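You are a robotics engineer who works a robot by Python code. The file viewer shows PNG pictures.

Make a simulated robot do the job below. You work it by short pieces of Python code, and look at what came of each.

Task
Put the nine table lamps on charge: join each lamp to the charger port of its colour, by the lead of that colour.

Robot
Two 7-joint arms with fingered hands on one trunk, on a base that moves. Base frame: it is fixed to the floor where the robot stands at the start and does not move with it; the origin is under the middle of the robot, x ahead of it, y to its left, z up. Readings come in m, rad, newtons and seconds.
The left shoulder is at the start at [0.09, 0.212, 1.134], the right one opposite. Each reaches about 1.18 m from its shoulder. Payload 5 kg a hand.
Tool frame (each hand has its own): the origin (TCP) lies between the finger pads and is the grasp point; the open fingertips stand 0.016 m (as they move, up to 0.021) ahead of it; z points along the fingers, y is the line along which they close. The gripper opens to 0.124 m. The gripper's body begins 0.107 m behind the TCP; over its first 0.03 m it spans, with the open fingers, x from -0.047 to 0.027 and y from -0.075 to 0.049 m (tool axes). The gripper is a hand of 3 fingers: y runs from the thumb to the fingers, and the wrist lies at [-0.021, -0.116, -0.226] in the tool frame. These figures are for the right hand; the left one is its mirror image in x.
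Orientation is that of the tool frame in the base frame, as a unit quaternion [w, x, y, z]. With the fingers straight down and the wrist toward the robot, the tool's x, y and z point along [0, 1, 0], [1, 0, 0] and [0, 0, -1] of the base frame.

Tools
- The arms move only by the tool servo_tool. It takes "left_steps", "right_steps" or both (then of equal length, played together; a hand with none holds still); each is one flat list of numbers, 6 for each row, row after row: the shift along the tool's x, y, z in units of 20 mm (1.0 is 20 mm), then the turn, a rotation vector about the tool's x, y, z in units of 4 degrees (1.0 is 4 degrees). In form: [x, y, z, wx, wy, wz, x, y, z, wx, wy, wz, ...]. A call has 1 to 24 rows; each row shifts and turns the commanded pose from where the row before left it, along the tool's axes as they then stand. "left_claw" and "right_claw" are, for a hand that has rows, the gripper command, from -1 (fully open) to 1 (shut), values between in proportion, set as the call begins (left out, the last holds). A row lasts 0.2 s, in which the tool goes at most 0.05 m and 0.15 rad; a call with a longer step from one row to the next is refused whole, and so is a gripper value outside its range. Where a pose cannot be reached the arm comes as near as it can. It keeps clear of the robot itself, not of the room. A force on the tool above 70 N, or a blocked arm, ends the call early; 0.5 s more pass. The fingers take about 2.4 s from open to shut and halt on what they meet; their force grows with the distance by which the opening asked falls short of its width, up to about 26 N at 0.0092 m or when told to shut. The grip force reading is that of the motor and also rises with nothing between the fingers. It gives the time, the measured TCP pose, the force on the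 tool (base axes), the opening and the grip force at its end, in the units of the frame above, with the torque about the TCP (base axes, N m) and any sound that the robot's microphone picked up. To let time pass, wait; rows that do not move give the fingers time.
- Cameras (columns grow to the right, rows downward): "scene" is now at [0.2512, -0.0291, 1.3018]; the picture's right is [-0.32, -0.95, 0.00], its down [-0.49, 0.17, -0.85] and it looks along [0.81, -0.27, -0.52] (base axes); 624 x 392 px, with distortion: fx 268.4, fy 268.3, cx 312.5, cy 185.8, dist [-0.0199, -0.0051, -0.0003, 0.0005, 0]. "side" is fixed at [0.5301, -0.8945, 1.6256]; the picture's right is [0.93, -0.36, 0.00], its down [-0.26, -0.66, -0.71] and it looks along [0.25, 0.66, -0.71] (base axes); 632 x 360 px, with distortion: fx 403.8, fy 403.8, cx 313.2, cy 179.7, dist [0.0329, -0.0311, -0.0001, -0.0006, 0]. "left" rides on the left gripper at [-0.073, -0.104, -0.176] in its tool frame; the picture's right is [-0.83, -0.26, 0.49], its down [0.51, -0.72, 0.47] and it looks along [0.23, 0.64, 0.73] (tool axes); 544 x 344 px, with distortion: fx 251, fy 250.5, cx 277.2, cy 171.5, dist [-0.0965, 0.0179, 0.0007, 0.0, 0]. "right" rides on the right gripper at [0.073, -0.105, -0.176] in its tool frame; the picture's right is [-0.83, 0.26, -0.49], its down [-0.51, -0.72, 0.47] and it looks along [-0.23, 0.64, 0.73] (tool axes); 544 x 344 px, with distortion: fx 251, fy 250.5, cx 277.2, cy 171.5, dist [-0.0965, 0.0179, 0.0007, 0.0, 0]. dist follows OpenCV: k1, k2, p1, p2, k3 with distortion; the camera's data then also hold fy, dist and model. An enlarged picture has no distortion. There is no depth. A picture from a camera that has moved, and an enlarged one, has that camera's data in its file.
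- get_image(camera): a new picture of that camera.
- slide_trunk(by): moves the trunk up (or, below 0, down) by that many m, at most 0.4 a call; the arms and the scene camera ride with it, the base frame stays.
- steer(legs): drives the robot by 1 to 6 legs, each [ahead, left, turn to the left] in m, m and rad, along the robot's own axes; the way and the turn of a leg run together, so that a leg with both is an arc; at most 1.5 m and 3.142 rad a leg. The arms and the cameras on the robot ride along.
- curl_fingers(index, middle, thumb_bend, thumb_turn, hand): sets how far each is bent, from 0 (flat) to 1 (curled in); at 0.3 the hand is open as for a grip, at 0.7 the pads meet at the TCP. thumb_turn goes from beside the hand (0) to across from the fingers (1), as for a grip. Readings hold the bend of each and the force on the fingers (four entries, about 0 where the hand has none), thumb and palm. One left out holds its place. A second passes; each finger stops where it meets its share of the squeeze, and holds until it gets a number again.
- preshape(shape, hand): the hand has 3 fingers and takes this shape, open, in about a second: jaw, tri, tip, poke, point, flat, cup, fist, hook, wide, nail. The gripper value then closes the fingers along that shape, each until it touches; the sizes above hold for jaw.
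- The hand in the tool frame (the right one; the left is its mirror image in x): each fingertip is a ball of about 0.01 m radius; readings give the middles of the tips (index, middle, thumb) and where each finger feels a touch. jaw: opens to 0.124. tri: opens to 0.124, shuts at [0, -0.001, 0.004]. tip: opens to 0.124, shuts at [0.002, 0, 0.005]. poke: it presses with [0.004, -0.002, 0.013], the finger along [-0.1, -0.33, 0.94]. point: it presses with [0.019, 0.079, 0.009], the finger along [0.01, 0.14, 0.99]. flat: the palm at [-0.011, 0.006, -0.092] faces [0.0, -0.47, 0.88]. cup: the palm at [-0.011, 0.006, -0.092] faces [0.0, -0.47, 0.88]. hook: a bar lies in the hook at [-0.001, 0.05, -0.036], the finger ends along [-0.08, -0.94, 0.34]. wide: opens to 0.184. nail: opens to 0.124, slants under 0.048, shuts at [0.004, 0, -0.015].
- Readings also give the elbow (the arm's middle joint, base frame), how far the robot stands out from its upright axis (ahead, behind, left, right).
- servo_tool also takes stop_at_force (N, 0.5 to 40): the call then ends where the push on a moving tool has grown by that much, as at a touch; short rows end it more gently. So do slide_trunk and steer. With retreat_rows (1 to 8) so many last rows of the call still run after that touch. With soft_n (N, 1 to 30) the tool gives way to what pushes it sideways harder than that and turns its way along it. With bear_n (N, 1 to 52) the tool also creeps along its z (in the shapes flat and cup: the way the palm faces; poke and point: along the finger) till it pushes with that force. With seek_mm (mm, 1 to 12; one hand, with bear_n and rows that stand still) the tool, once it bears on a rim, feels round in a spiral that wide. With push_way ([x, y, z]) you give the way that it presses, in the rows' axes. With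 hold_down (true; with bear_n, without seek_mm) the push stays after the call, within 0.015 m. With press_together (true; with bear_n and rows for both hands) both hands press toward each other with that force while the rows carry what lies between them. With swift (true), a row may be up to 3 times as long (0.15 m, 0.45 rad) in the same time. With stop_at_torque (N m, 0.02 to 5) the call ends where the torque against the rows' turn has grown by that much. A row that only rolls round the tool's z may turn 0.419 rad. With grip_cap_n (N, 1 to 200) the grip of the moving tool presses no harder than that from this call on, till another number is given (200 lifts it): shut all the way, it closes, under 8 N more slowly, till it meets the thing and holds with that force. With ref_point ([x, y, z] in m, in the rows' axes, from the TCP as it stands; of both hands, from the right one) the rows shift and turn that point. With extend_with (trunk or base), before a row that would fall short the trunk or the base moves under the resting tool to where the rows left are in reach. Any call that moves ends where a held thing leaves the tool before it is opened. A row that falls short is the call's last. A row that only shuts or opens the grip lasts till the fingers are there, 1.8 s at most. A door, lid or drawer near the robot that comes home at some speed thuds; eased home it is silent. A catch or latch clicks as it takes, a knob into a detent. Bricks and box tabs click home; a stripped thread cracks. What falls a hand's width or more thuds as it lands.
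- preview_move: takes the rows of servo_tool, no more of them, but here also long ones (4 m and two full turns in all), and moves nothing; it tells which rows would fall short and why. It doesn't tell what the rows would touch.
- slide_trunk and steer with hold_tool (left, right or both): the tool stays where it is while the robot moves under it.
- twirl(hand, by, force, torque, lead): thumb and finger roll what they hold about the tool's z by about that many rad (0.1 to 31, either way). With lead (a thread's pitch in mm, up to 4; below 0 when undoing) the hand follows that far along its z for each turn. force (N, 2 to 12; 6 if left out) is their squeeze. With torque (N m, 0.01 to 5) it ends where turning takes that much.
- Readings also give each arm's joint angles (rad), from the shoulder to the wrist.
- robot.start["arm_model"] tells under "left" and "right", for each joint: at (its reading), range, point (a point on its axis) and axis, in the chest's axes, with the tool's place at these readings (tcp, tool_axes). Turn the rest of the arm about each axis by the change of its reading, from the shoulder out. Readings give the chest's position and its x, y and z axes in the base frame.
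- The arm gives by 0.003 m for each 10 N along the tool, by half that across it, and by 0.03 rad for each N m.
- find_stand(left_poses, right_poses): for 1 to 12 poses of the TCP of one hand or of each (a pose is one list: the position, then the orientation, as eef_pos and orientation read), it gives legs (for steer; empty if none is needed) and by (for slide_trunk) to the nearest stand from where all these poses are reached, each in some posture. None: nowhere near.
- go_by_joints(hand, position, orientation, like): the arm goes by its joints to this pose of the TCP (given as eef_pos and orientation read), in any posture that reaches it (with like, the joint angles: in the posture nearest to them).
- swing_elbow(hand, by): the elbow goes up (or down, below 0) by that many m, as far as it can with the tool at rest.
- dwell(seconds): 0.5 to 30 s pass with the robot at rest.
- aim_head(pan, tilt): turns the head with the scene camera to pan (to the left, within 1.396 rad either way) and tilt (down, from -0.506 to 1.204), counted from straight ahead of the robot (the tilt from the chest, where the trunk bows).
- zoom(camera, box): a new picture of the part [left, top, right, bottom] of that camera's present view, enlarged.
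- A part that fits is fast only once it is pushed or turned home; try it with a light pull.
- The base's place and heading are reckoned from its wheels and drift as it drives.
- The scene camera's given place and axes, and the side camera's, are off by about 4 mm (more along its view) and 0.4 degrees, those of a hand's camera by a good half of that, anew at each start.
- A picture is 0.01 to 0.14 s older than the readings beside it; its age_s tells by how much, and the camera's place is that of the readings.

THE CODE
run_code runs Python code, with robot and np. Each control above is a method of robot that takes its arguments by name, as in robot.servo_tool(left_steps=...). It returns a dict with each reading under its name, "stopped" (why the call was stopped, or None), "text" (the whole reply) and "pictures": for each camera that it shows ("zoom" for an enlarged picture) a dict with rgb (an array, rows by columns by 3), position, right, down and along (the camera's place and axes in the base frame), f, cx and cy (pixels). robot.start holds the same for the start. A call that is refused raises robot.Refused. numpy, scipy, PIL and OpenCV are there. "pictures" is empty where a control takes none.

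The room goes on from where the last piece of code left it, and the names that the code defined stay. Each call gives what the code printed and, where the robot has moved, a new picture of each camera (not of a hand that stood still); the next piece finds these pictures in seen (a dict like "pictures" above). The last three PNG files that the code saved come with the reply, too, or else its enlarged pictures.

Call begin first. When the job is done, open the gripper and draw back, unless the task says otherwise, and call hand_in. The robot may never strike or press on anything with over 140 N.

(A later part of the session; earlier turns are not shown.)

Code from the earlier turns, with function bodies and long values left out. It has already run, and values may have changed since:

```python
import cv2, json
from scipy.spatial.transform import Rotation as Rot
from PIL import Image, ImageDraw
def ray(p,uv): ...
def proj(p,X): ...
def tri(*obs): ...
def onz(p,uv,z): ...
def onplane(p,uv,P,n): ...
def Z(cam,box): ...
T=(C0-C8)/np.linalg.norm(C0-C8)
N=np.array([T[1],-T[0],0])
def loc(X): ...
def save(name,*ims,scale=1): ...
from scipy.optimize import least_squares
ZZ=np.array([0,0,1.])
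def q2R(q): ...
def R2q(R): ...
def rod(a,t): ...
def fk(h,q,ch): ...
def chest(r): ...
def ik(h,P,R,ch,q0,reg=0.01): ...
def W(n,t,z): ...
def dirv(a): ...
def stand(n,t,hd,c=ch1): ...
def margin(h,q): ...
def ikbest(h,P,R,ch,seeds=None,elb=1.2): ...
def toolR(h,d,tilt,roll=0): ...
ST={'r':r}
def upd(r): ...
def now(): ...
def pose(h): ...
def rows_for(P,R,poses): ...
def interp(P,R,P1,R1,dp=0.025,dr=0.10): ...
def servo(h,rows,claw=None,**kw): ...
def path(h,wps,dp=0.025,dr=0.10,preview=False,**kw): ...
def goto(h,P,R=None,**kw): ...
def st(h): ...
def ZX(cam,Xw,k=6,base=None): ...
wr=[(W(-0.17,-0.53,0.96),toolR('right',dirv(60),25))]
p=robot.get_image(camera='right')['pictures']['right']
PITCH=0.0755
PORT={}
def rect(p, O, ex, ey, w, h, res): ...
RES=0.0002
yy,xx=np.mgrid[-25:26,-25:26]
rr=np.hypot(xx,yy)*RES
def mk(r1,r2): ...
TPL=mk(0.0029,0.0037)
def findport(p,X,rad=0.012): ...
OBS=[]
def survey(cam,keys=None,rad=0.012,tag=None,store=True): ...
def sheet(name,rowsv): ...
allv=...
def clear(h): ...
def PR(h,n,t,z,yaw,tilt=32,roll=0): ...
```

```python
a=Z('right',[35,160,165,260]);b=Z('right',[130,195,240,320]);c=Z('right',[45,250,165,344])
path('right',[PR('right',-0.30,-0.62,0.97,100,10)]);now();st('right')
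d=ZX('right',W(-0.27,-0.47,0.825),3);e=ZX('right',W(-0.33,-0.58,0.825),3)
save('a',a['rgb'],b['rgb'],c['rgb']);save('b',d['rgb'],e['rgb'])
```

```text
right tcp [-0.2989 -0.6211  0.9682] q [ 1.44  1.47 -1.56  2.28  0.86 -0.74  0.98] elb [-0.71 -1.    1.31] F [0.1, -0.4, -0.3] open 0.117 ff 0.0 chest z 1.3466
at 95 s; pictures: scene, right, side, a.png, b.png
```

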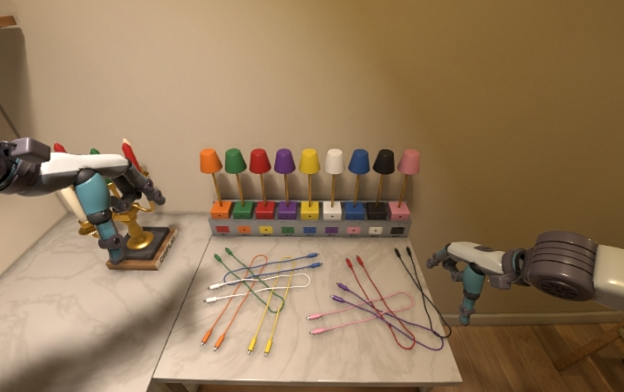

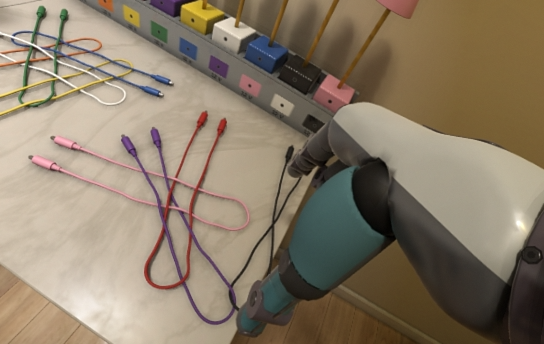

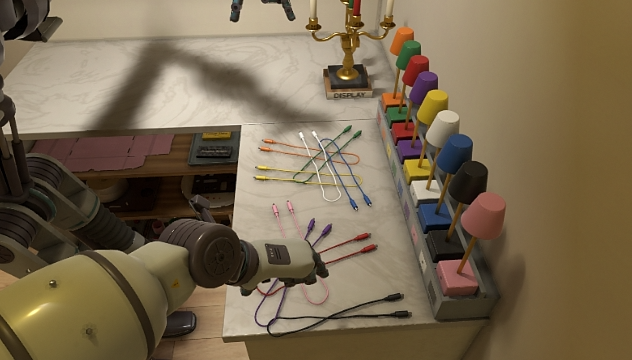

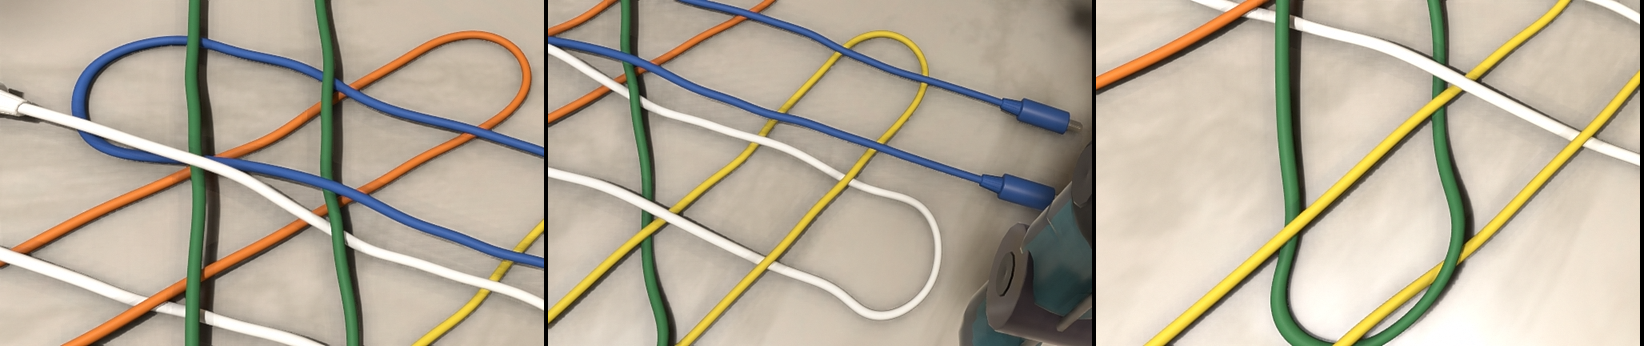

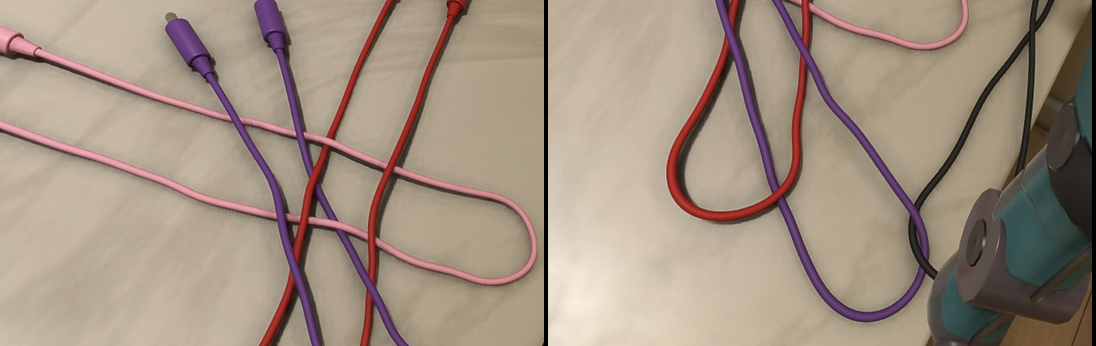

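```python
HOME={'right':PR('right',-0.36,-0.70,1.10,90,20),'left':PR('left',-0.40,0.02,1.10,-90,20)}
path('right',[HOME['right']]);st('right')
for i,ps in enumerate([(-0.25,-0.10,1.0,-70,25,0),(-0.12,-0.12,0.96,-25,32,0),(-0.09,-0.18,0.94,0,32,20),(-0.22,-0.27,0.98,-60,50,0),(-0.20,-0.32,0.98,-95,30,0),(-0.13,-0.32,0.96,-100,10,0)]):
    w=[PR('left',*ps)];t=path('left',w,preview=True)
    if not t.startswith('every'): print(t);continue
    r=path('left',w);now();st('left');cl=clear('left');print({k:float(v) for k,v in cl.items()})
    o,vs=survey('left',tag=i+1,store=False);OBS.extend([x for x in o if x['s']>0.33])
    print([(x['key'],(x['d'][1:]*1000).round(1).tolist()) for x in o if x['s']>0.33])
    if r['stopped'] or min(cl.values())<0.05:break
```

```text
right tcp [-0.36   -0.6996  1.0997] q [ 1.58  1.82 -1.44  2.37  1.39 -0.72  0.75] elb [-0.86 -1.    1.37] F [-0.2, -0.2, -0.7] open 0.117 ff 0.0 chest z 1.3432
left tcp [-0.2512 -0.0995  0.9994] q [ 0.77  1.13 -0.73  2.35  0.58 -1.2   1.56] elb [-0.66  0.32  1.15] F [-0.1, 0.5, -0.3] open 0.1188 ff 0.1 chest z 1.3432
{'table': 0.258, 'lamps': 0.311, 'candles': 0.232}
[('C1', [4.5, -1.1]), ('C2', [4.3, -0.9]), ('C3', [3.9, -0.9]), ('C4', [3.7, -0.6]), ('C5', [3.5, -0.6]), ('C6', [3.3, -0.5]), ('C7', [3.2, -0.4]), ('L0', [5.0, -0.4]), ('L1', [4.6, -0.2]), ('L2', [4.3, -0.1]), ('L3', [4.0, -0.0]), ('L4', [3.4, -0.2]), ('L5', [3.3, 0.2]), ('L6', [3.3, 0.3])]
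left tcp [-0.1206 -0.1203  0.9619] q [ 0.85  0.65 -0.8   2.05  0.07 -1.73  2.08] elb [-0.56  0.17  1.02] F [-0.2, 0.0, 0.0] open 0.1188 ff 0.0 chest z 1.3457
{'table': 0.129, 'lamps': 0.163, 'candles': 0.226}
[('C0', [2.2, -1.0]), ('C1', [2.3, -1.0]), ('C2', [2.3, -1.2]), ('C3', [2.5, -1.0]), ('C4', [2.7, -1.2]), ('L0', [2.3, -0.6]), ('L1', [2.0, -0.7]), ('L2', [2.1, -0.7]), ('L3', [2.3, -0.7]), ('L4', [2.3, -1.1])]
left tcp [-0.0884 -0.18    0.9384] q [ 0.84  0.36 -0.66  1.85  0.08 -1.91  2.4 ] elb [-0.53  0.05  0.98] F [1.4, -0.7, 0.2] open 0.1188 ff 0.0 chest z 1.3451
{'table': 0.078, 'lamps': 0.091, 'candles': 0.249}
[('C4', [2.1, 0.1]), ('L1', [1.8, -0.1]), ('L2', [1.6, 0.1]), ('L3', [1.7, 0.4])]
left tcp [-0.2201 -0.2691  0.9808] q [ 0.68  0.77 -0.86  2.28  0.06 -1.14  2.01] elb [-0.63  0.21  1.02] F [0.4, 0.2, 0.6] open 0.1188 ff 0.1 chest z 1.3459
{'table': 0.123, 'lamps': 0.318, 'candles': 0.297}
[('C0', [4.3, -3.0]), ('C4', [2.8, -2.4]), ('C5', [2.6, -2.4]), ('C6', [2.5, -2.2]), ('C7', [2.4, -2.2]), ('C8', [2.4, -2.0]), ('L0', [4.3, -2.2]), ('L1', [4.0, -1.8]), ('L2', [3.5, -2.0]), ('L3', [3.0, -1.8]), ('L4', [2.9, -1.7]), ('L5', [2.6, -1.6]), ('L6', [2.6, -1.5]), ('L7', [2.4, -1.5]), ('L8', [2.5, -1.3])]
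left tcp [-0.2    -0.3203  0.9807] q [ 1.1   0.76 -1.09  2.09  0.7  -1.03  1.31] elb [-0.51  0.21  1.11] F [0.1, 0.7, 1.0] open 0.1188 ff 0.0 chest z 1.3463
{'table': 0.212, 'lamps': 0.221, 'candles': 0.194}
[('C5', [2.9, -1.3]), ('C6', [2.7, -1.1]), ('C7', [2.6, -1.1]), ('C8', [2.7, -0.9]), ('L5', [2.8, -0.8]), ('L6', [2.7, -0.5]), ('L7', [2.5, -0.3]), ('L8', [2.5, -0.3])]
left tcp [-0.131  -0.3205  0.9594] q [ 1.28  0.61 -1.22  1.89  0.68 -1.22  1.08] elb [-0.44  0.15  1.13] F [-0.9, 0.7, -0.7] open 0.1188 ff 0.0 chest z 1.3457
{'table': 0.239, 'lamps': 0.153, 'candles': 0.164}
[('C2', [4.3, -0.8]), ('C4', [4.0, -0.0]), ('C5', [4.3, 0.1]), ('C6', [4.6, 0.3]), ('C7', [5.1, 0.7]), ('C8', [5.6, 1.0]), ('L5', [4.3, 0.5]), ('L6', [4.5, 0.7]), ('L7', [5.0, 0.8]), ('L8', [5.5, 1.1])]
at 117 s; pictures: scene, right, left, side, 346_zoom.png, 347_zoom.png, 348_zoom.png
```

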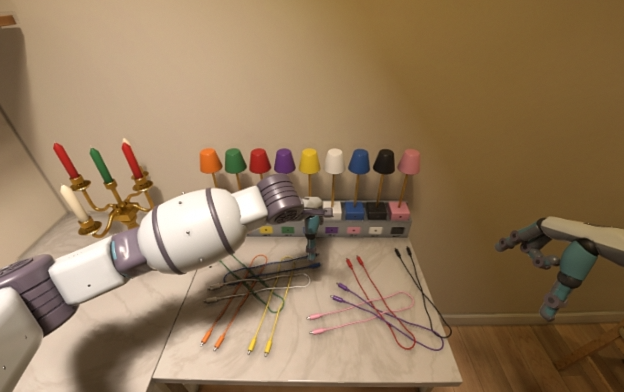

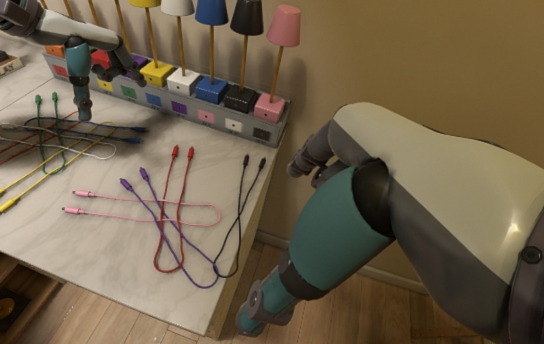

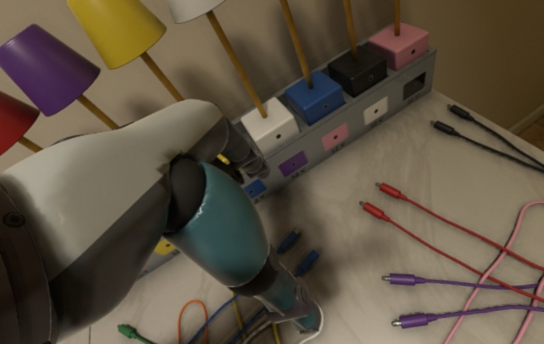

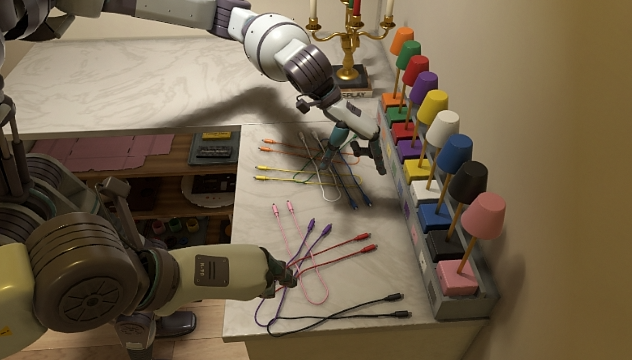

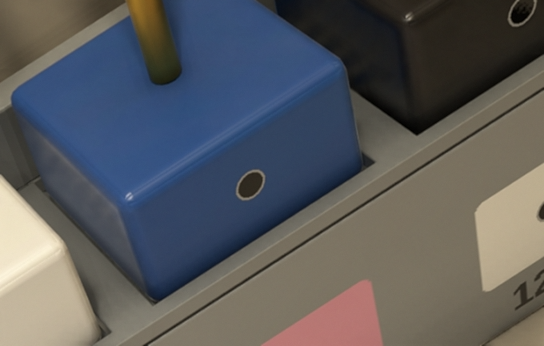

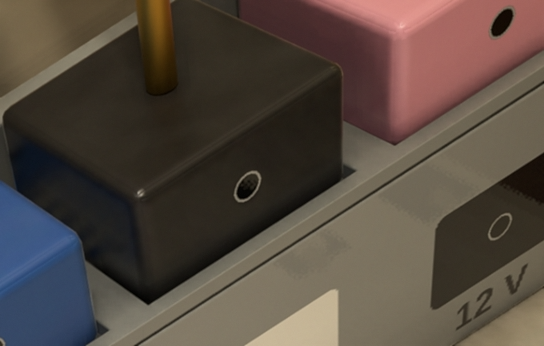

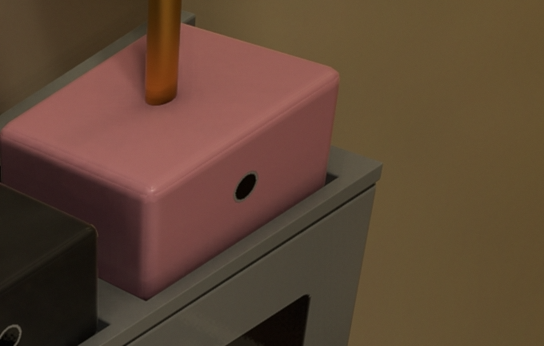

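```python
path('left',[HOME['left']]);st('left');now()
o,vs=survey('scene',tag=1)
o,vs=survey('side',tag=1);print([(x['key'],round(x['s'],2),(x['d'][1:]*1000).round(1).tolist()) for x in o])
def corr(p,c):
    q=dict(p);M=np.stack([p['right'],p['down'],p['along']],1)
    U,_,Vt=np.linalg.svd(M);M=U@Vt
    q['position']=np.array(p['position'])+M@c[:3];M=M@Rot.from_rotvec(c[3:6]).as_matrix()
    q['right'],q['down'],q['along']=M.T;return q
def portpos(g,k):
    n=rod(ZZ,g[3])@N;t=rod(ZZ,g[3])@T;i=int(k[1])
    P=W(g[0],g[1],g[2])-t*g[4]*i
    return P+(n*g[5]+ZZ*g[6] if k[0]=='L' else 0)
CI={'right':7,'left':13,'scene':19}
good=[o for o in OBS if o['cam']!='side' and abs(o['d'][1]-0.004)<0.0065 and -0.009<o['d'][2]<0.004]
def resid(x,full=False):
    out=[]
    for o in good:
        p=corr(o['p'],x[CI[o['cam']]:CI[o['cam']]+6]);X_=portpos(x,o['key'])
        out.append((proj(p,X_)-o['uv'])/p['f']*np.linalg.norm(X_-p['position'])*1000)
    if full:return np.array(out)
    return np.r_[np.ravel(out)/0.4,x[7:19]/np.tile([.003]*3+[.005]*3,2),x[19:25]/np.array([.004]*3+[.007]*3)]
x0=np.r_[0,0.003,0.858,0,0.0755,0.006,0.058,np.zeros(18)]
s=least_squares(resid,x0,loss='soft_l1',x_scale=0.001);xb=s.x
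print(xb[:7]);print(xb[7:].reshape(3,6))
e=resid(xb,True)
for cam in CI:
    for tg in range(7):
        m=[i for i,o in enumerate(good) if o['cam']==cam and o['tag']==tg]
        if m:print(cam,tg,len(m),np.median(e[m],0).round(2),e[m].std(0).round(2))
print(np.sqrt(np.diag(np.linalg.inv(s.jac.T@s.jac)))[:13])
save('a',np.concatenate(vs[:9],1))
```

```text
left tcp [-0.399   0.0216  1.1003] q [ 1.11  1.85 -1.06  2.5   1.23 -0.62  0.99] elb [-0.86  0.36  1.42] F [0.0, 0.0, 0.3] open 0.1188 ff 0.1 chest z 1.3462
[('C0', 0.17, [3.3, -1.8]), ('C1', 0.2, [3.1, -2.0]), ('C2', 0.22, [2.8, -2.1]), ('C3', 0.22, [2.5, -2.3]), ('C4', 0.27, [2.0, -2.3]), ('C5', 0.25, [1.8, -2.6]), ('C6', 0.26, [1.5, -2.8]), ('C7', 0.32, [2.1, -2.5]), ('C8', 0.23, [0.8, -3.3]), ('L0', 0.12, [3.7, -1.4]), ('L1', 0.12, [3.2, -1.4]), ('L2', 0.18, [2.9, -1.6]), ('L3', 0.19, [2.5, -1.6]), ('L4', 0.2, [2.4, -2.3]), ('L5', 0.3, [1.3, -2.8]), ('L6', 0.29, [1.5, -2.1]), ('L7', 0.23, [1.1, -2.5]), ('L8', 0.29, [0.8, -2.7])]
[ 0.0015  0.0041  0.8588 -0.0006  0.0758  0.0058  0.0589]
[[-0.0027 -0.0038 -0.0006  0.0015  0.0061  0.0033]
 [ 0.0007 -0.0007  0.0005  0.0019 -0.0001  0.0013]
 [-0.      0.0023 -0.0025  0.0022  0.0029  0.0019]]
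right 0 11 [-0.35 -0.1 ] [0.23 0.18]
right 1 8 [-0.03  0.15] [0.43 0.29]
right 2 4 [-0.29 -0.51] [0.11 0.28]
right 3 14 [ 0.08 -0.31] [0.23 0.16]
right 4 8 [0.57 0.35] [0.36 0.06]
right 5 9 [0.4  0.34] [0.25 0.16]
left 0 17 [ 0.02 -0.19] [0.06 0.06]
left 1 14 [-0.15  0.66] [0.22 0.1 ]
left 2 10 [-0.56 -0.42] [0.62 0.27]
left 3 4 [-0.15 -0.68] [0.17 0.3 ]
left 4 15 [ 0.2  -0.23] [0.49 0.24]
left 5 8 [-0.8   0.48] [0.12 0.08]
left 6 10 [0.85 0.17] [0.63 0.17]
scene 0 16 [0.01 0.01] [0.04 0.11]
scene 1 18 [-0.01  0.02] [0.05 0.08]
[0.0003 0.0002 0.0003 0.0005 0.     0.0001 0.0001 0.0004 0.0004 0.0003 0.0009 0.0009 0.0006]
at 126 s; pictures: scene, left, side, a.png
```

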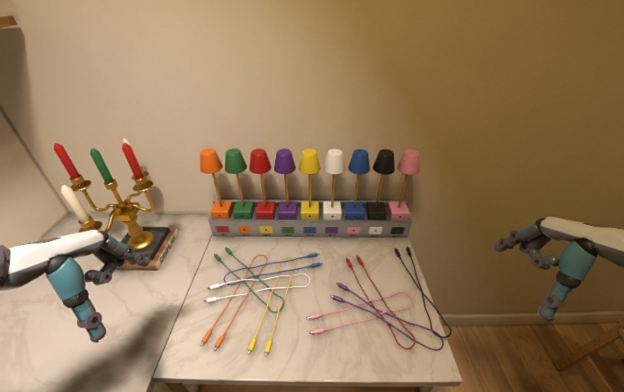

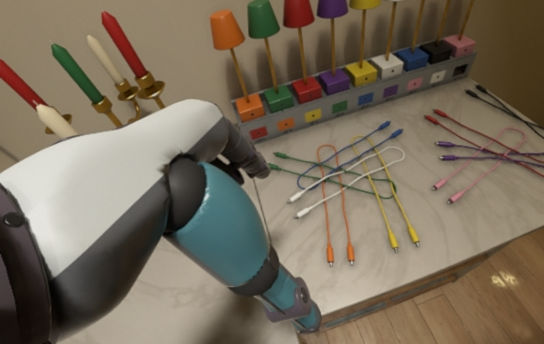

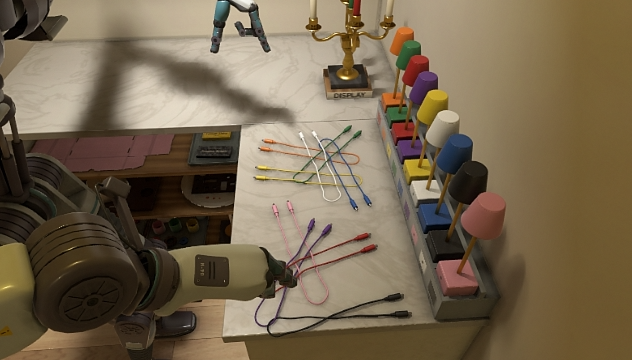

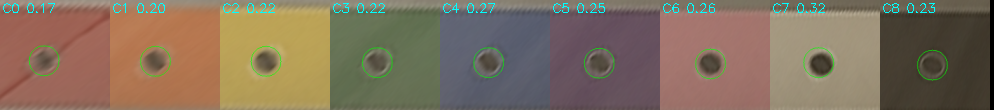

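```python
CC={k:xb[i:i+6].copy() for k,i in CI.items()};CC['side']=np.zeros(6)
for k in PORT: PORT[k]=portpos(xb,k)
def G(cam): return corr(robot.get_image(camera=cam)['pictures'][cam],CC[cam])
def Z(cam,box): return corr(robot.zoom(camera=cam,box=[float(b) for b in box])['pictures']['zoom'],CC[cam])
def ZX(cam,Xw,k=6,base=None):
    p=base if base is not None else G(cam)
    H,Wd=p['rgb'].shape[:2];u,v=proj(p,Xw);w=Wd/k;h=H/k
    l=min(max(u-w/2,0),Wd-w);t=min(max(v-h/2,0),H-h)
    return Z(cam,[l,t,l+w,t+h])
def grid(im,n0,t0,res,step=0.01,lab=True):
    im=im.copy();h,w=im.shape[:2]
    for t in np.arange(np.ceil((t0-w/2*res)/step)*step,t0+w/2*res,step):
        x=int(round((w-1)/2-(t-t0)/res));cv2.line(im,(x,0),(x,7),(0,255,255),1);cv2.line(im,(x,h-8),(x,h),(0,255,255),1)
        if lab:cv2.putText(im,'%d'%round(t*1000),(x-14,19),0,0.35,(0,255,255),1)
        for n in np.arange(np.ceil((n0-h/2*res)/step)*step,n0+h/2*res,step):
            y=int(round((h-1)/2-(n-n0)/res));cv2.circle(im,(x,y),1,(0,200,255),-1)
    for n in np.arange(np.ceil((n0-h/2*res)/step)*step,n0+h/2*res,step):
        y=int(round((h-1)/2-(n-n0)/res));cv2.line(im,(0,y),(7,y),(0,255,255),1)
        if lab:cv2.putText(im,'%d'%round(n*1000),(8,y+4),0,0.35,(0,255,255),1)
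    return im
def top(cam,n,t,z=0.830,size=0.08,res=0.0002,k=6,g=0.01):
    p=ZX(cam,W(n,t,z),k);m=int(size/res)
    im=rect(p,W(n,t,z),-T,-N,m,m,res)
    return grid(im,n,t,res,g) if g else im
path('right',[PR('right',-0.14,-0.53,0.93,70,15)]);now();st('right')
save('a',*[top(c,-0.11,-0.443) for c in ['right','scene','left','side']])
```

```text
MISS right 0.0042 0.005 []
right tcp [-0.1415 -0.5297  0.9316] q [ 1.47  1.03 -1.57  2.03  0.58 -1.09  1.7 ] elb [-0.53 -0.92  1.24] F [-0.3, -0.2, -0.8] open 0.117 ff 0.1 chest z 1.3447
at 132 s; pictures: scene, right, side, a.png
```

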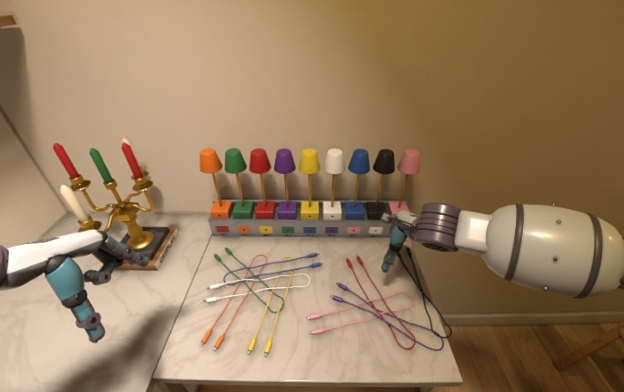

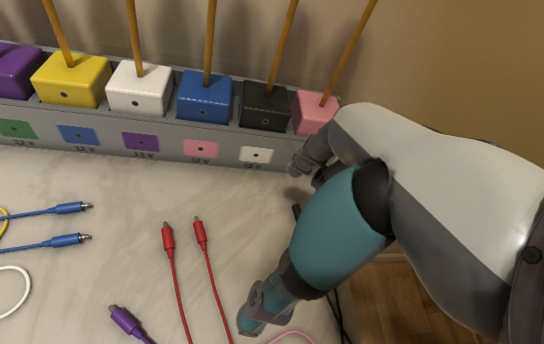

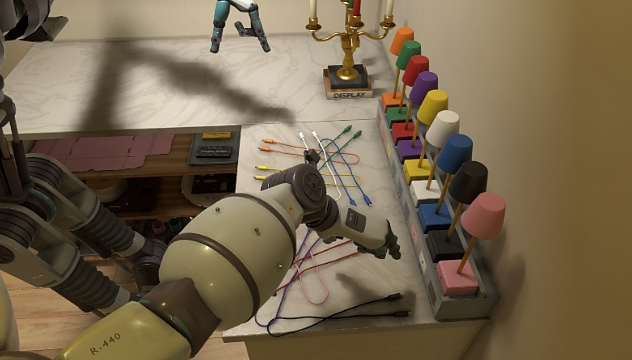

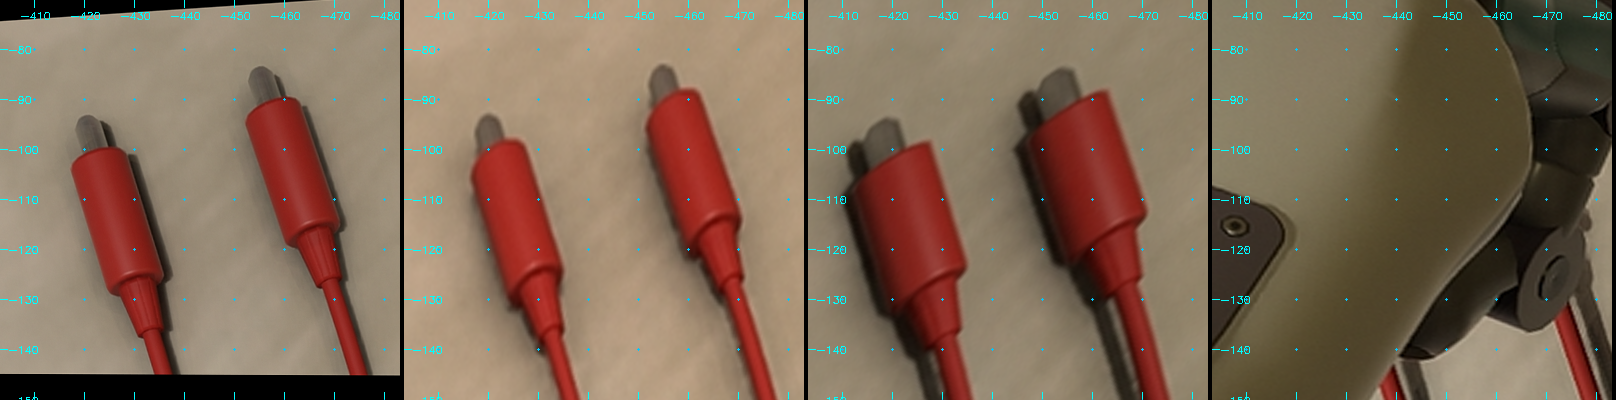

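```python
ZP=0.829
def GP(h): return np.array([0.001*(1 if h=='right' else -1),-0.0005,0.0042])
def GPose(h,n,t,z,yaw,tilt=32,roll=0):
    R=toolR(h,dirv(yaw),tilt,roll);return (W(n,t,z)-R@GP(h),R)
def gpos(h): P,R=pose(h);return loc(P+R@GP(h))
def tips(h): P,R=pose(h);return [loc(P+R@np.array(x)) for x in ST['r'][h+'_fingertips']]
def cl(h): return {k:float(v) for k,v in clear(h).items()}
r=servo('right',[[0]*6]*2,claw=0.66)
path('right',[GPose('right',-0.10,-0.59,0.92,10),GPose('right',-0.074,-0.590,0.875,10)]);now();st('right');print(cl('right'),tips('right'),ST['r']['right_fingertips'])
save('a',*[top(c,-0.07,-0.605,ZP,k=k) for c,k in [('right',4),('scene',6),('left',6),('side',6)]])
```

```text
right tcp [-0.0764 -0.5899  0.8792] q [ 1.28  0.82 -1.45  1.82  0.33 -1.61  2.68] elb [-0.49 -0.85  1.16] F [-0.9, 0.1, -0.3] open 0.0193 ff 0.0 chest z 1.3447
{'table': 0.147, 'lamps': 0.096, 'candles': 0.568} [array([-0.0676, -0.6088,  0.8757]), array([-0.1178, -0.5929,  0.921 ]), array([-0.0785, -0.5678,  0.8758])] [[0.0027, 0.0202, 0.0058], [-0.0128, -0.0041, -0.0574], [-0.0003, -0.0221, 0.0038]]
at 140 s; pictures: scene, right, side, a.png
```

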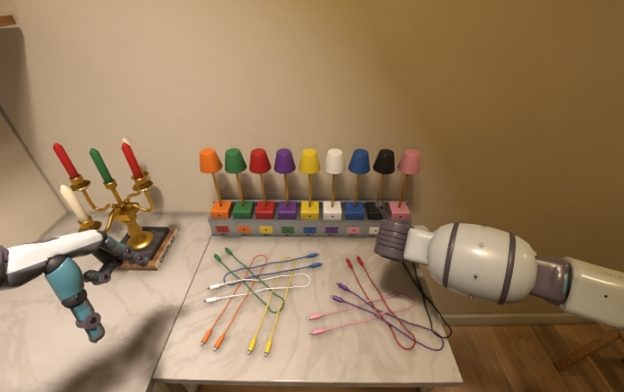

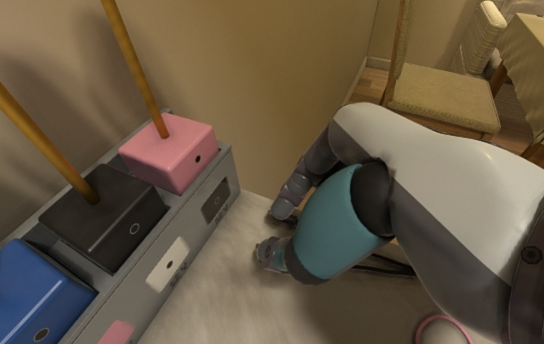

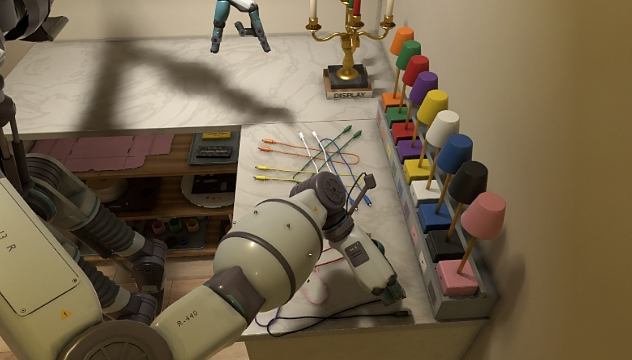

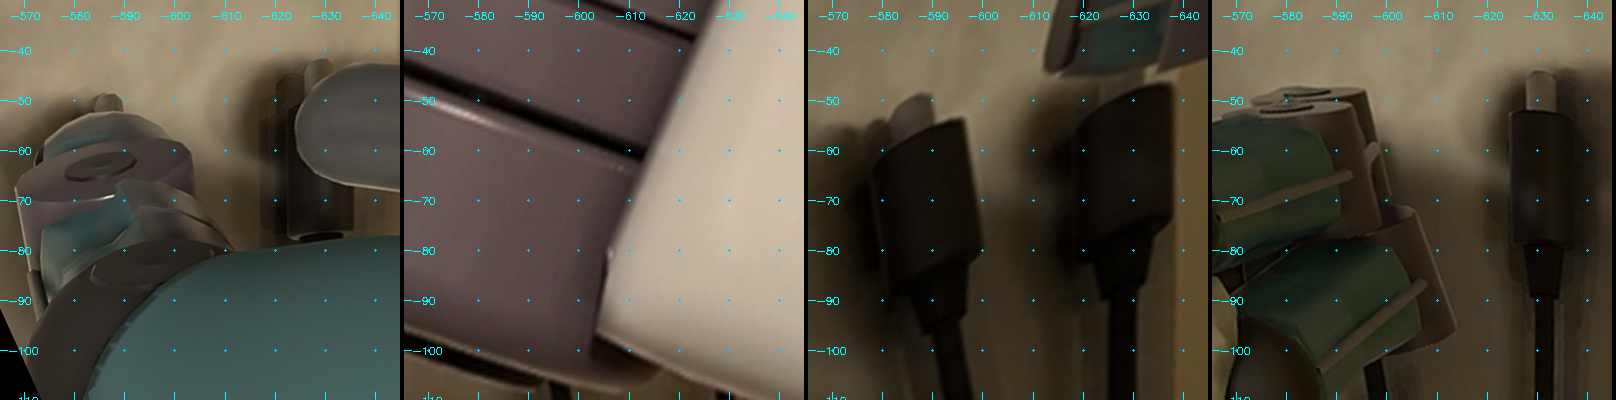

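```python
h='right'
path(h,[GPose(h,-0.072,-0.5893,0.848,7)],dp=0.01);path(h,[GPose(h,-0.072,-0.5893,0.842,7)],dp=0.01)
r=path(h,[GPose(h,-0.072,-0.5893,0.828,7)],dp=0.001,stop_at_force=3);print(r['text'][:1800])
r=servo(h,[[0]*6]*3);print(gpos(h),tips(h),r['right_mean force'],r['right_finger forces'])
Pg=W(*gpos(h))
save('a',ZX('right',Pg,4)['rgb'],ZX('left',Pg,6)['rgb'],ZX('side',Pg,6)['rgb'])
```

```text
STOPPED: stopped in row 10 (right hand): the force on the tool changed by as much as was asked; the commanded pose now lies on the row's line, as far along as the tool got
t: 144.5
left_eef_pos: [0.7211, 0.1338, 1.1002]
left_orientation: [0.102, 0.793, 0.584, -0.142]
left_wrist_force: [0.5, 0.3, -0.8]
left_wrist_torque: [-0.01, 0.03, 0.0]
left_opening: 0.1188
left_finger_force: 0.1
left_shape: tip
left_bend: [0.32, 0.93, 0.3, 0.97]
left_finger forces: [0.0, 0.0, 0.1, 0.1, 0.1, 0.1]
left_fingertips: [[-0.001, 0.0668, 0.0041], [0.0125, -0.0046, -0.0572], [-0.0003, -0.0719, 0.0017]]
left_joint angles: [1.112, 1.854, -1.063, 2.499, 1.23, -0.621, 0.988]
left_elbow: [0.3772, 0.5953, 1.4237]
right_eef_pos: [0.8509, -0.5455, 0.8369]
right_orientation: [0.024, 0.957, -0.085, 0.275]
right_wrist_force: [1.1, 0.1, 0.7]
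right_wrist_torque: [0.04, -0.02, 0.01]
right_opening: 0.0198
right_finger_force: 0.0
right_shape: tip
right_bend: [0.62, 0.93, 0.64, 1.0]
right_finger forces: [0.0, 0.1, 0.0, 0.0, 0.7, 0.1]
right_fingertips: [[0.0027, 0.0202, 0.0058], [-0.0128, -0.0041, -0.0574], [0.0013, -0.0205, 0.0043]]
right_touch: [-, -, [-0.0075, -0.024, 0.016]]
right_joint angles: [1.237, 0.773, -1.463, 1.733, 0.304, -1.6, 2.733]
right_elbow: [0.3919, -0.66, 1.134]
right joints allow a turn about the tool's z of: [1.222, -6.283]
trunk travel left (down, up): [-0.525, 0.038]
robot x, y, heading: [0.2113, -0.0623, -0.287]
stands out: [0.769, 0.26, 0.767, 0.604]
chest position: [0.2283, -0.0677, 1.3463]
chest axes: [[0.9245, -0.2748, -0.2643], [0.2849, 0.9585, 0.0], [0.2534, -0.0753, 0.9644]]
head pan, tilt: [0.002, 0.621]
stopped in row 10 (right hand): the force on the tool changed by as much as was asked; the commanded pose now lies on the row's line, as far along as the tool got
[-0.0713 -0.5876  0.8343] [array([-0.0665, -0.6079,  0.8338]), array([-0.1158, -0.5895,  0.8792]), array([-0.0746, -0.5675,  0.8344])] [0.26, 0.1, 0.63] [0.0, 0.0, 0.0, 0.0, 1.0, 0.0]
at 146 s; pictures: scene, right, side, a.png
```

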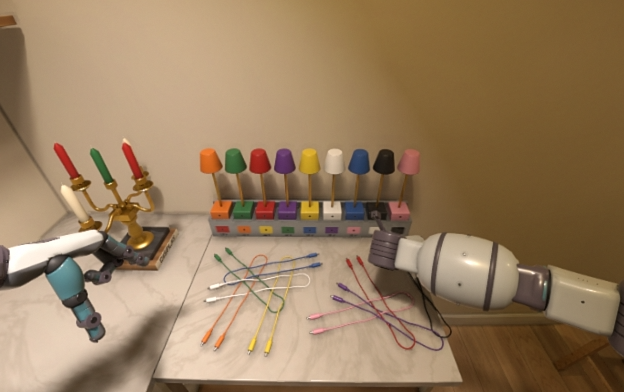

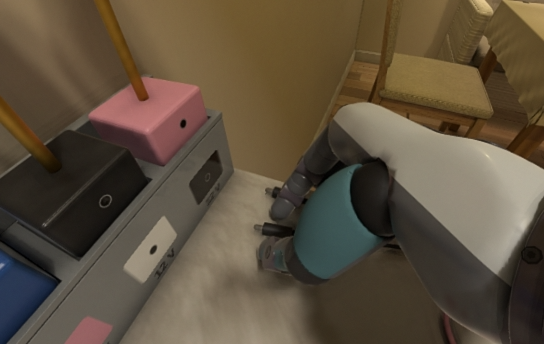

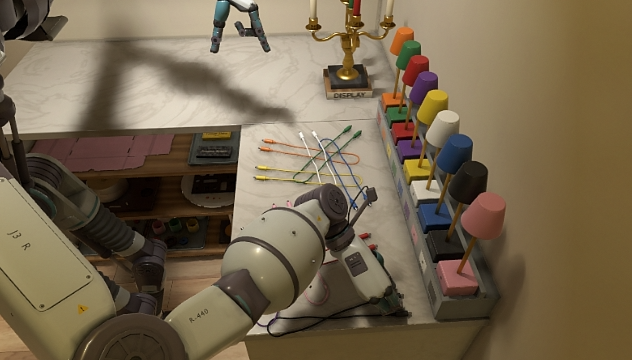

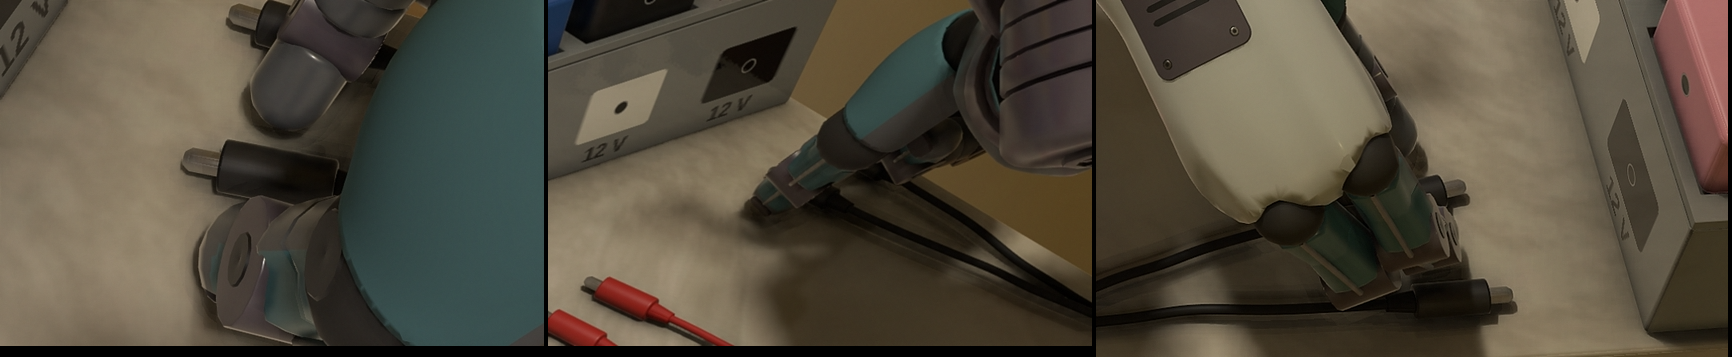

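```python
print(tri((ZX('right',Pg,4),(181,159)),(ZX('side',Pg,6),(370,188))))
def fing(h):
    r=ST['r'];print('tips',r[h+'_fingertips'][0],r[h+'_fingertips'][2],'ff',r[h+'_finger forces'],'touch',r.get(h+'_touch'),'open',r[h+'_opening'],'grip',r[h+'_finger_force'],'F',r.get(h+'_mean force',r[h+'_wrist_force']))
def shift(h,dn=0,dt=0,dz=0,n=1,**kw):
    P,R=pose(h);d=R.T@(dn*N+dt*T+dz*ZZ)/0.02/n
    r=servo(h,[np.r_[d,0,0,0]]*n,**kw)
    if r['stopped']:print('STOPPED',r['stopped'][:150])
    return r
def hold(h,n=3,**kw): return servo(h,[[0]*6]*n,**kw)
shift(h,dt=-0.001,dz=-0.003,n=3);hold(h);fing(h);print(gpos(h),tips(h))
r=hold(h,8,claw=1,grip_cap_n=8);fing(h);print(gpos(h),tips(h))
save('a',ZX('right',Pg,4)['rgb'],ZX('left',Pg,6)['rgb'],ZX('side',Pg,6)['rgb'])
```

```text
(array([ 0.8752, -0.5517,  0.8249]), [0.8, 0.8])
tips [0.0027, 0.0202, 0.0058] [0.0014, -0.0216, 0.0041] ff [0.0, 0.0, 0.1, 0.0, 4.7, 0.1] touch [None, None, [-0.007, -0.0235, 0.0154]] open 0.0235 grip 0.1 F [-0.44, 1.2, 4.8]
[-0.071  -0.5902  0.8324] [array([-0.0662, -0.6105,  0.8318]), array([-0.1156, -0.5923,  0.8772]), array([-0.0733, -0.5692,  0.8328])]
tips [0.004, 0.0062, 0.0058] [0.0006, -0.0158, 0.0041] ff [7.8, 0.0, 0.0, 0.0, 8.1, 0.1] touch [[0.0009, 0.0, 0.0095], None, [-0.0003, -0.0089, 0.0095]] open 0.0 grip 4.9 F [-0.13, -0.24, 5.37]
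[-0.0729 -0.591   0.8349] [array([-0.0687, -0.5973,  0.8351]), array([-0.1213, -0.5938,  0.8856]), array([-0.0751, -0.5759,  0.8348])]
at 150 s; pictures: scene, right, side, a.png
```

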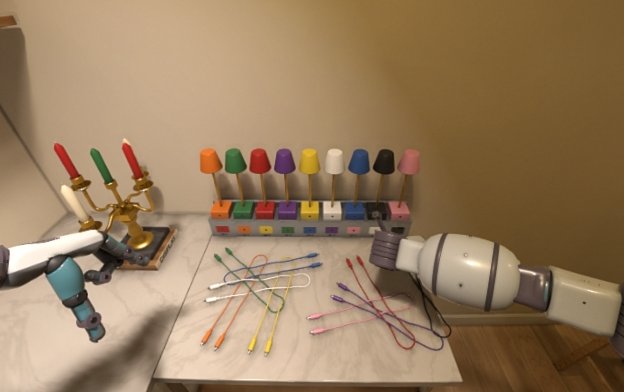

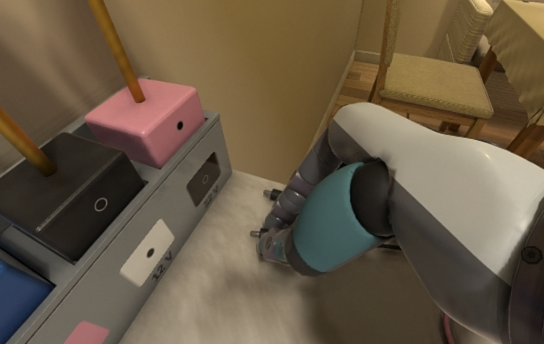

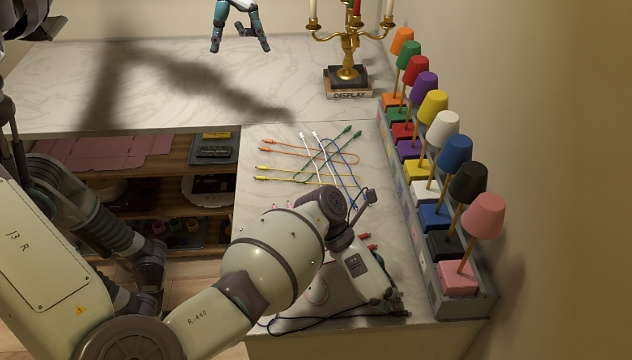

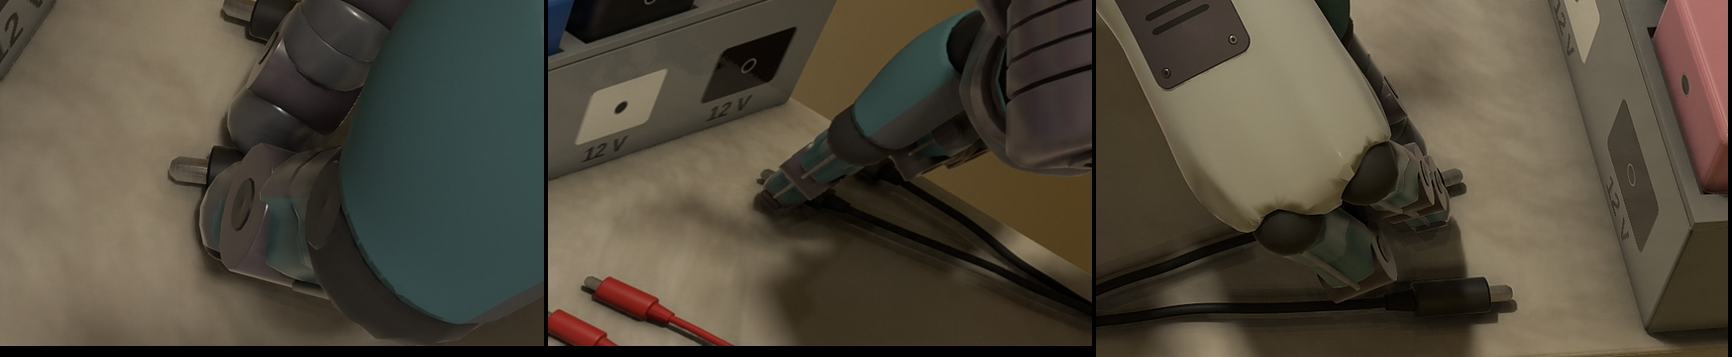

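```python
hold(h,4,claw=0.68);shift(h,dz=0.05,n=5)
path(h,[GPose(h,-0.13,-0.53,0.89,30)])
upd(robot.preshape(shape='nail',hand=h));hold(h,8,claw=0.64);fing(h)
def GP(h): return np.array([0.004*(1 if h=='right' else -1),-0.001,-0.015])
for tilt in [30,15,0]:
    path(h,[GPose(h,-0.13,-0.53,0.855,30,tilt)]);path(h,[GPose(h,-0.13,-0.53,0.845,30,tilt)],dp=0.005)
    r=path(h,[GPose(h,-0.13,-0.53,0.822,30,tilt)],dp=0.001,stop_at_force=4);hold(h);print(tilt,gpos(h),tips(h));fing(h)
    if tilt==30: ims=[ZX(c,W(*gpos(h)),k)['rgb'] for c,k in [('right',4),('left',6),('side',6)]]
    shift(h,dz=0.02,n=2)
save('a',*ims);print(cl(h))
```

```text
tips [0.0052, 0.0209, -0.015] [0.0033, -0.0214, -0.017] ff [0.0, 0.0, 0.1, 0.1, 0.0, 0.0] touch None open 0.0232 grip 0.1 F [0.03, -0.04, -0.11]
STOPPED: stopped in row 18 (right hand): the force on the tool changed by as much as was asked; the commanded pose now lies on the row's line, as far along as the tool got
30 [-0.1311 -0.531   0.8316] [array([-0.1192, -0.5494,  0.8322]), array([-0.164 , -0.5454,  0.8594]), array([-0.1433, -0.5132,  0.832 ])]
tips [0.0052, 0.0209, -0.015] [0.0028, -0.0225, -0.0161] ff [0.0, 0.0, 0.0, 0.0, 2.9, 0.0] touch [None, None, [-0.0028, -0.0188, -0.0062]] open 0.0227 grip 0.1 F [0.16, -0.24, 2.71]
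STOPPED: stopped in row 19 (right hand): the force on the tool changed by as much as was asked; the commanded pose now lies on the row's line, as far along as the tool got
15 [-0.1308 -0.5315  0.8304] [array([-0.1189, -0.5499,  0.8307]), array([-0.1565, -0.5416,  0.8665]), array([-0.1424, -0.5142,  0.831 ])]
tips [0.0052, 0.0209, -0.015] [0.0028, -0.0218, -0.0159] ff [0.0, 0.1, 0.0, 0.1, 2.9, 0.0] touch [None, None, [-0.0017, -0.0141, -0.0057]] open 0.0227 grip 0.1 F [0.67, 0.39, 2.73]
STOPPED: stopped in row 20 (right hand): the force on the tool changed by as much as was asked; the commanded pose now lies on the row's line, as far along as the tool got
0 [-0.1284 -0.5296  0.8306] [array([-0.1161, -0.5487,  0.8305]), array([-0.1454, -0.5346,  0.8725]), array([-0.1399, -0.5122,  0.8315])]
tips [0.0051, 0.0217, -0.0148] [0.0028, -0.0218, -0.0159] ff [2.5, 0.0, 0.0, 0.0, 0.0, 0.0] touch [[0.0105, 0.0164, -0.0043], None, None] open 0.0225 grip 0.0 F [0.33, 0.99, 2.19]
{'table': 0.142, 'lamps': 0.093, 'candles': 0.496}
at 183 s; pictures: scene, right, side, a.png
```

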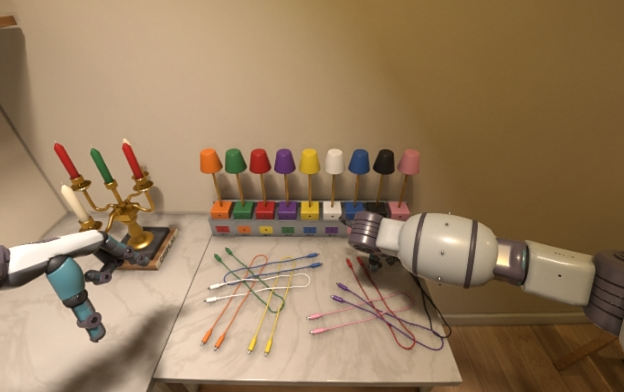

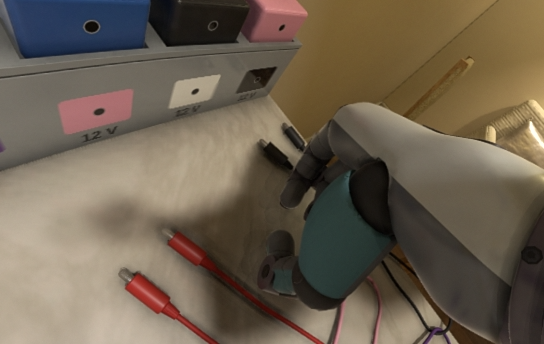

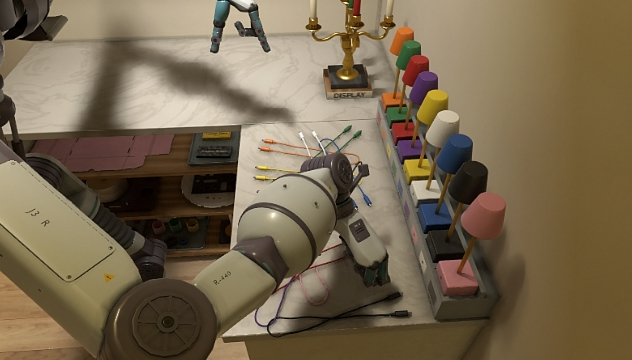

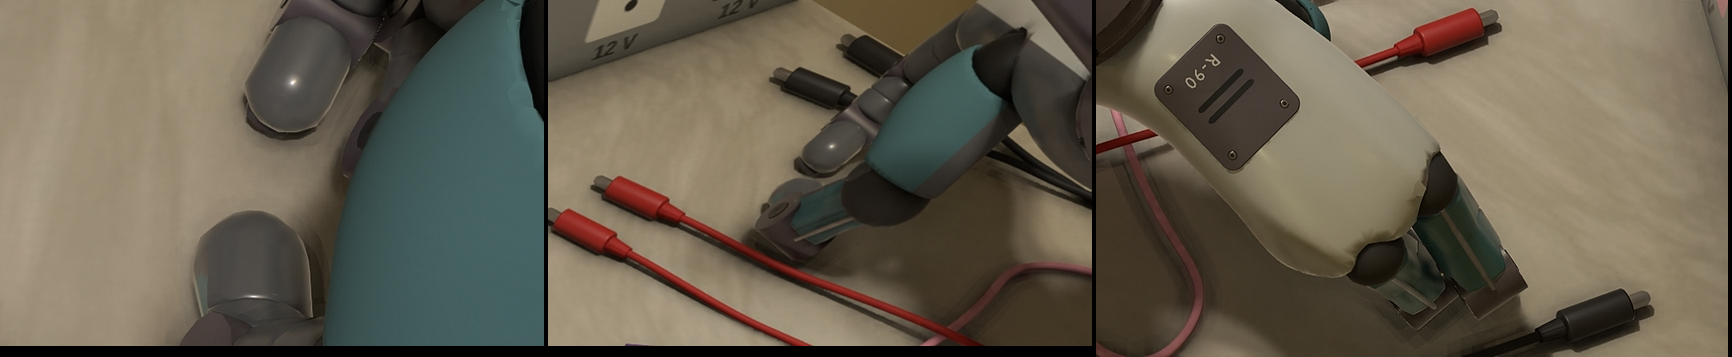

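```python
ZP=0.8265;ZT=0.8205
path(h,[GPose(h,-0.13,-0.56,0.90,40,20)]);now()
path(h,[GPose(h,-0.12,-0.68,0.90,60,20)]);now();st(h)
save('a',*[top(c,-0.07,-0.605,ZP,k=k) for c,k in [('right',4),('scene',6),('left',6),('side',6)]])
```

```text
right tcp [-0.118  -0.6809  0.8849] q [ 1.34  1.19 -1.52  1.86  0.55 -0.84  1.75] elb [-0.6  -0.96  1.25] F [-0.1, -0.1, -0.3] open 0.0231 ff 0.1 chest z 1.3474
at 187 s; pictures: scene, right, side, a.png
```

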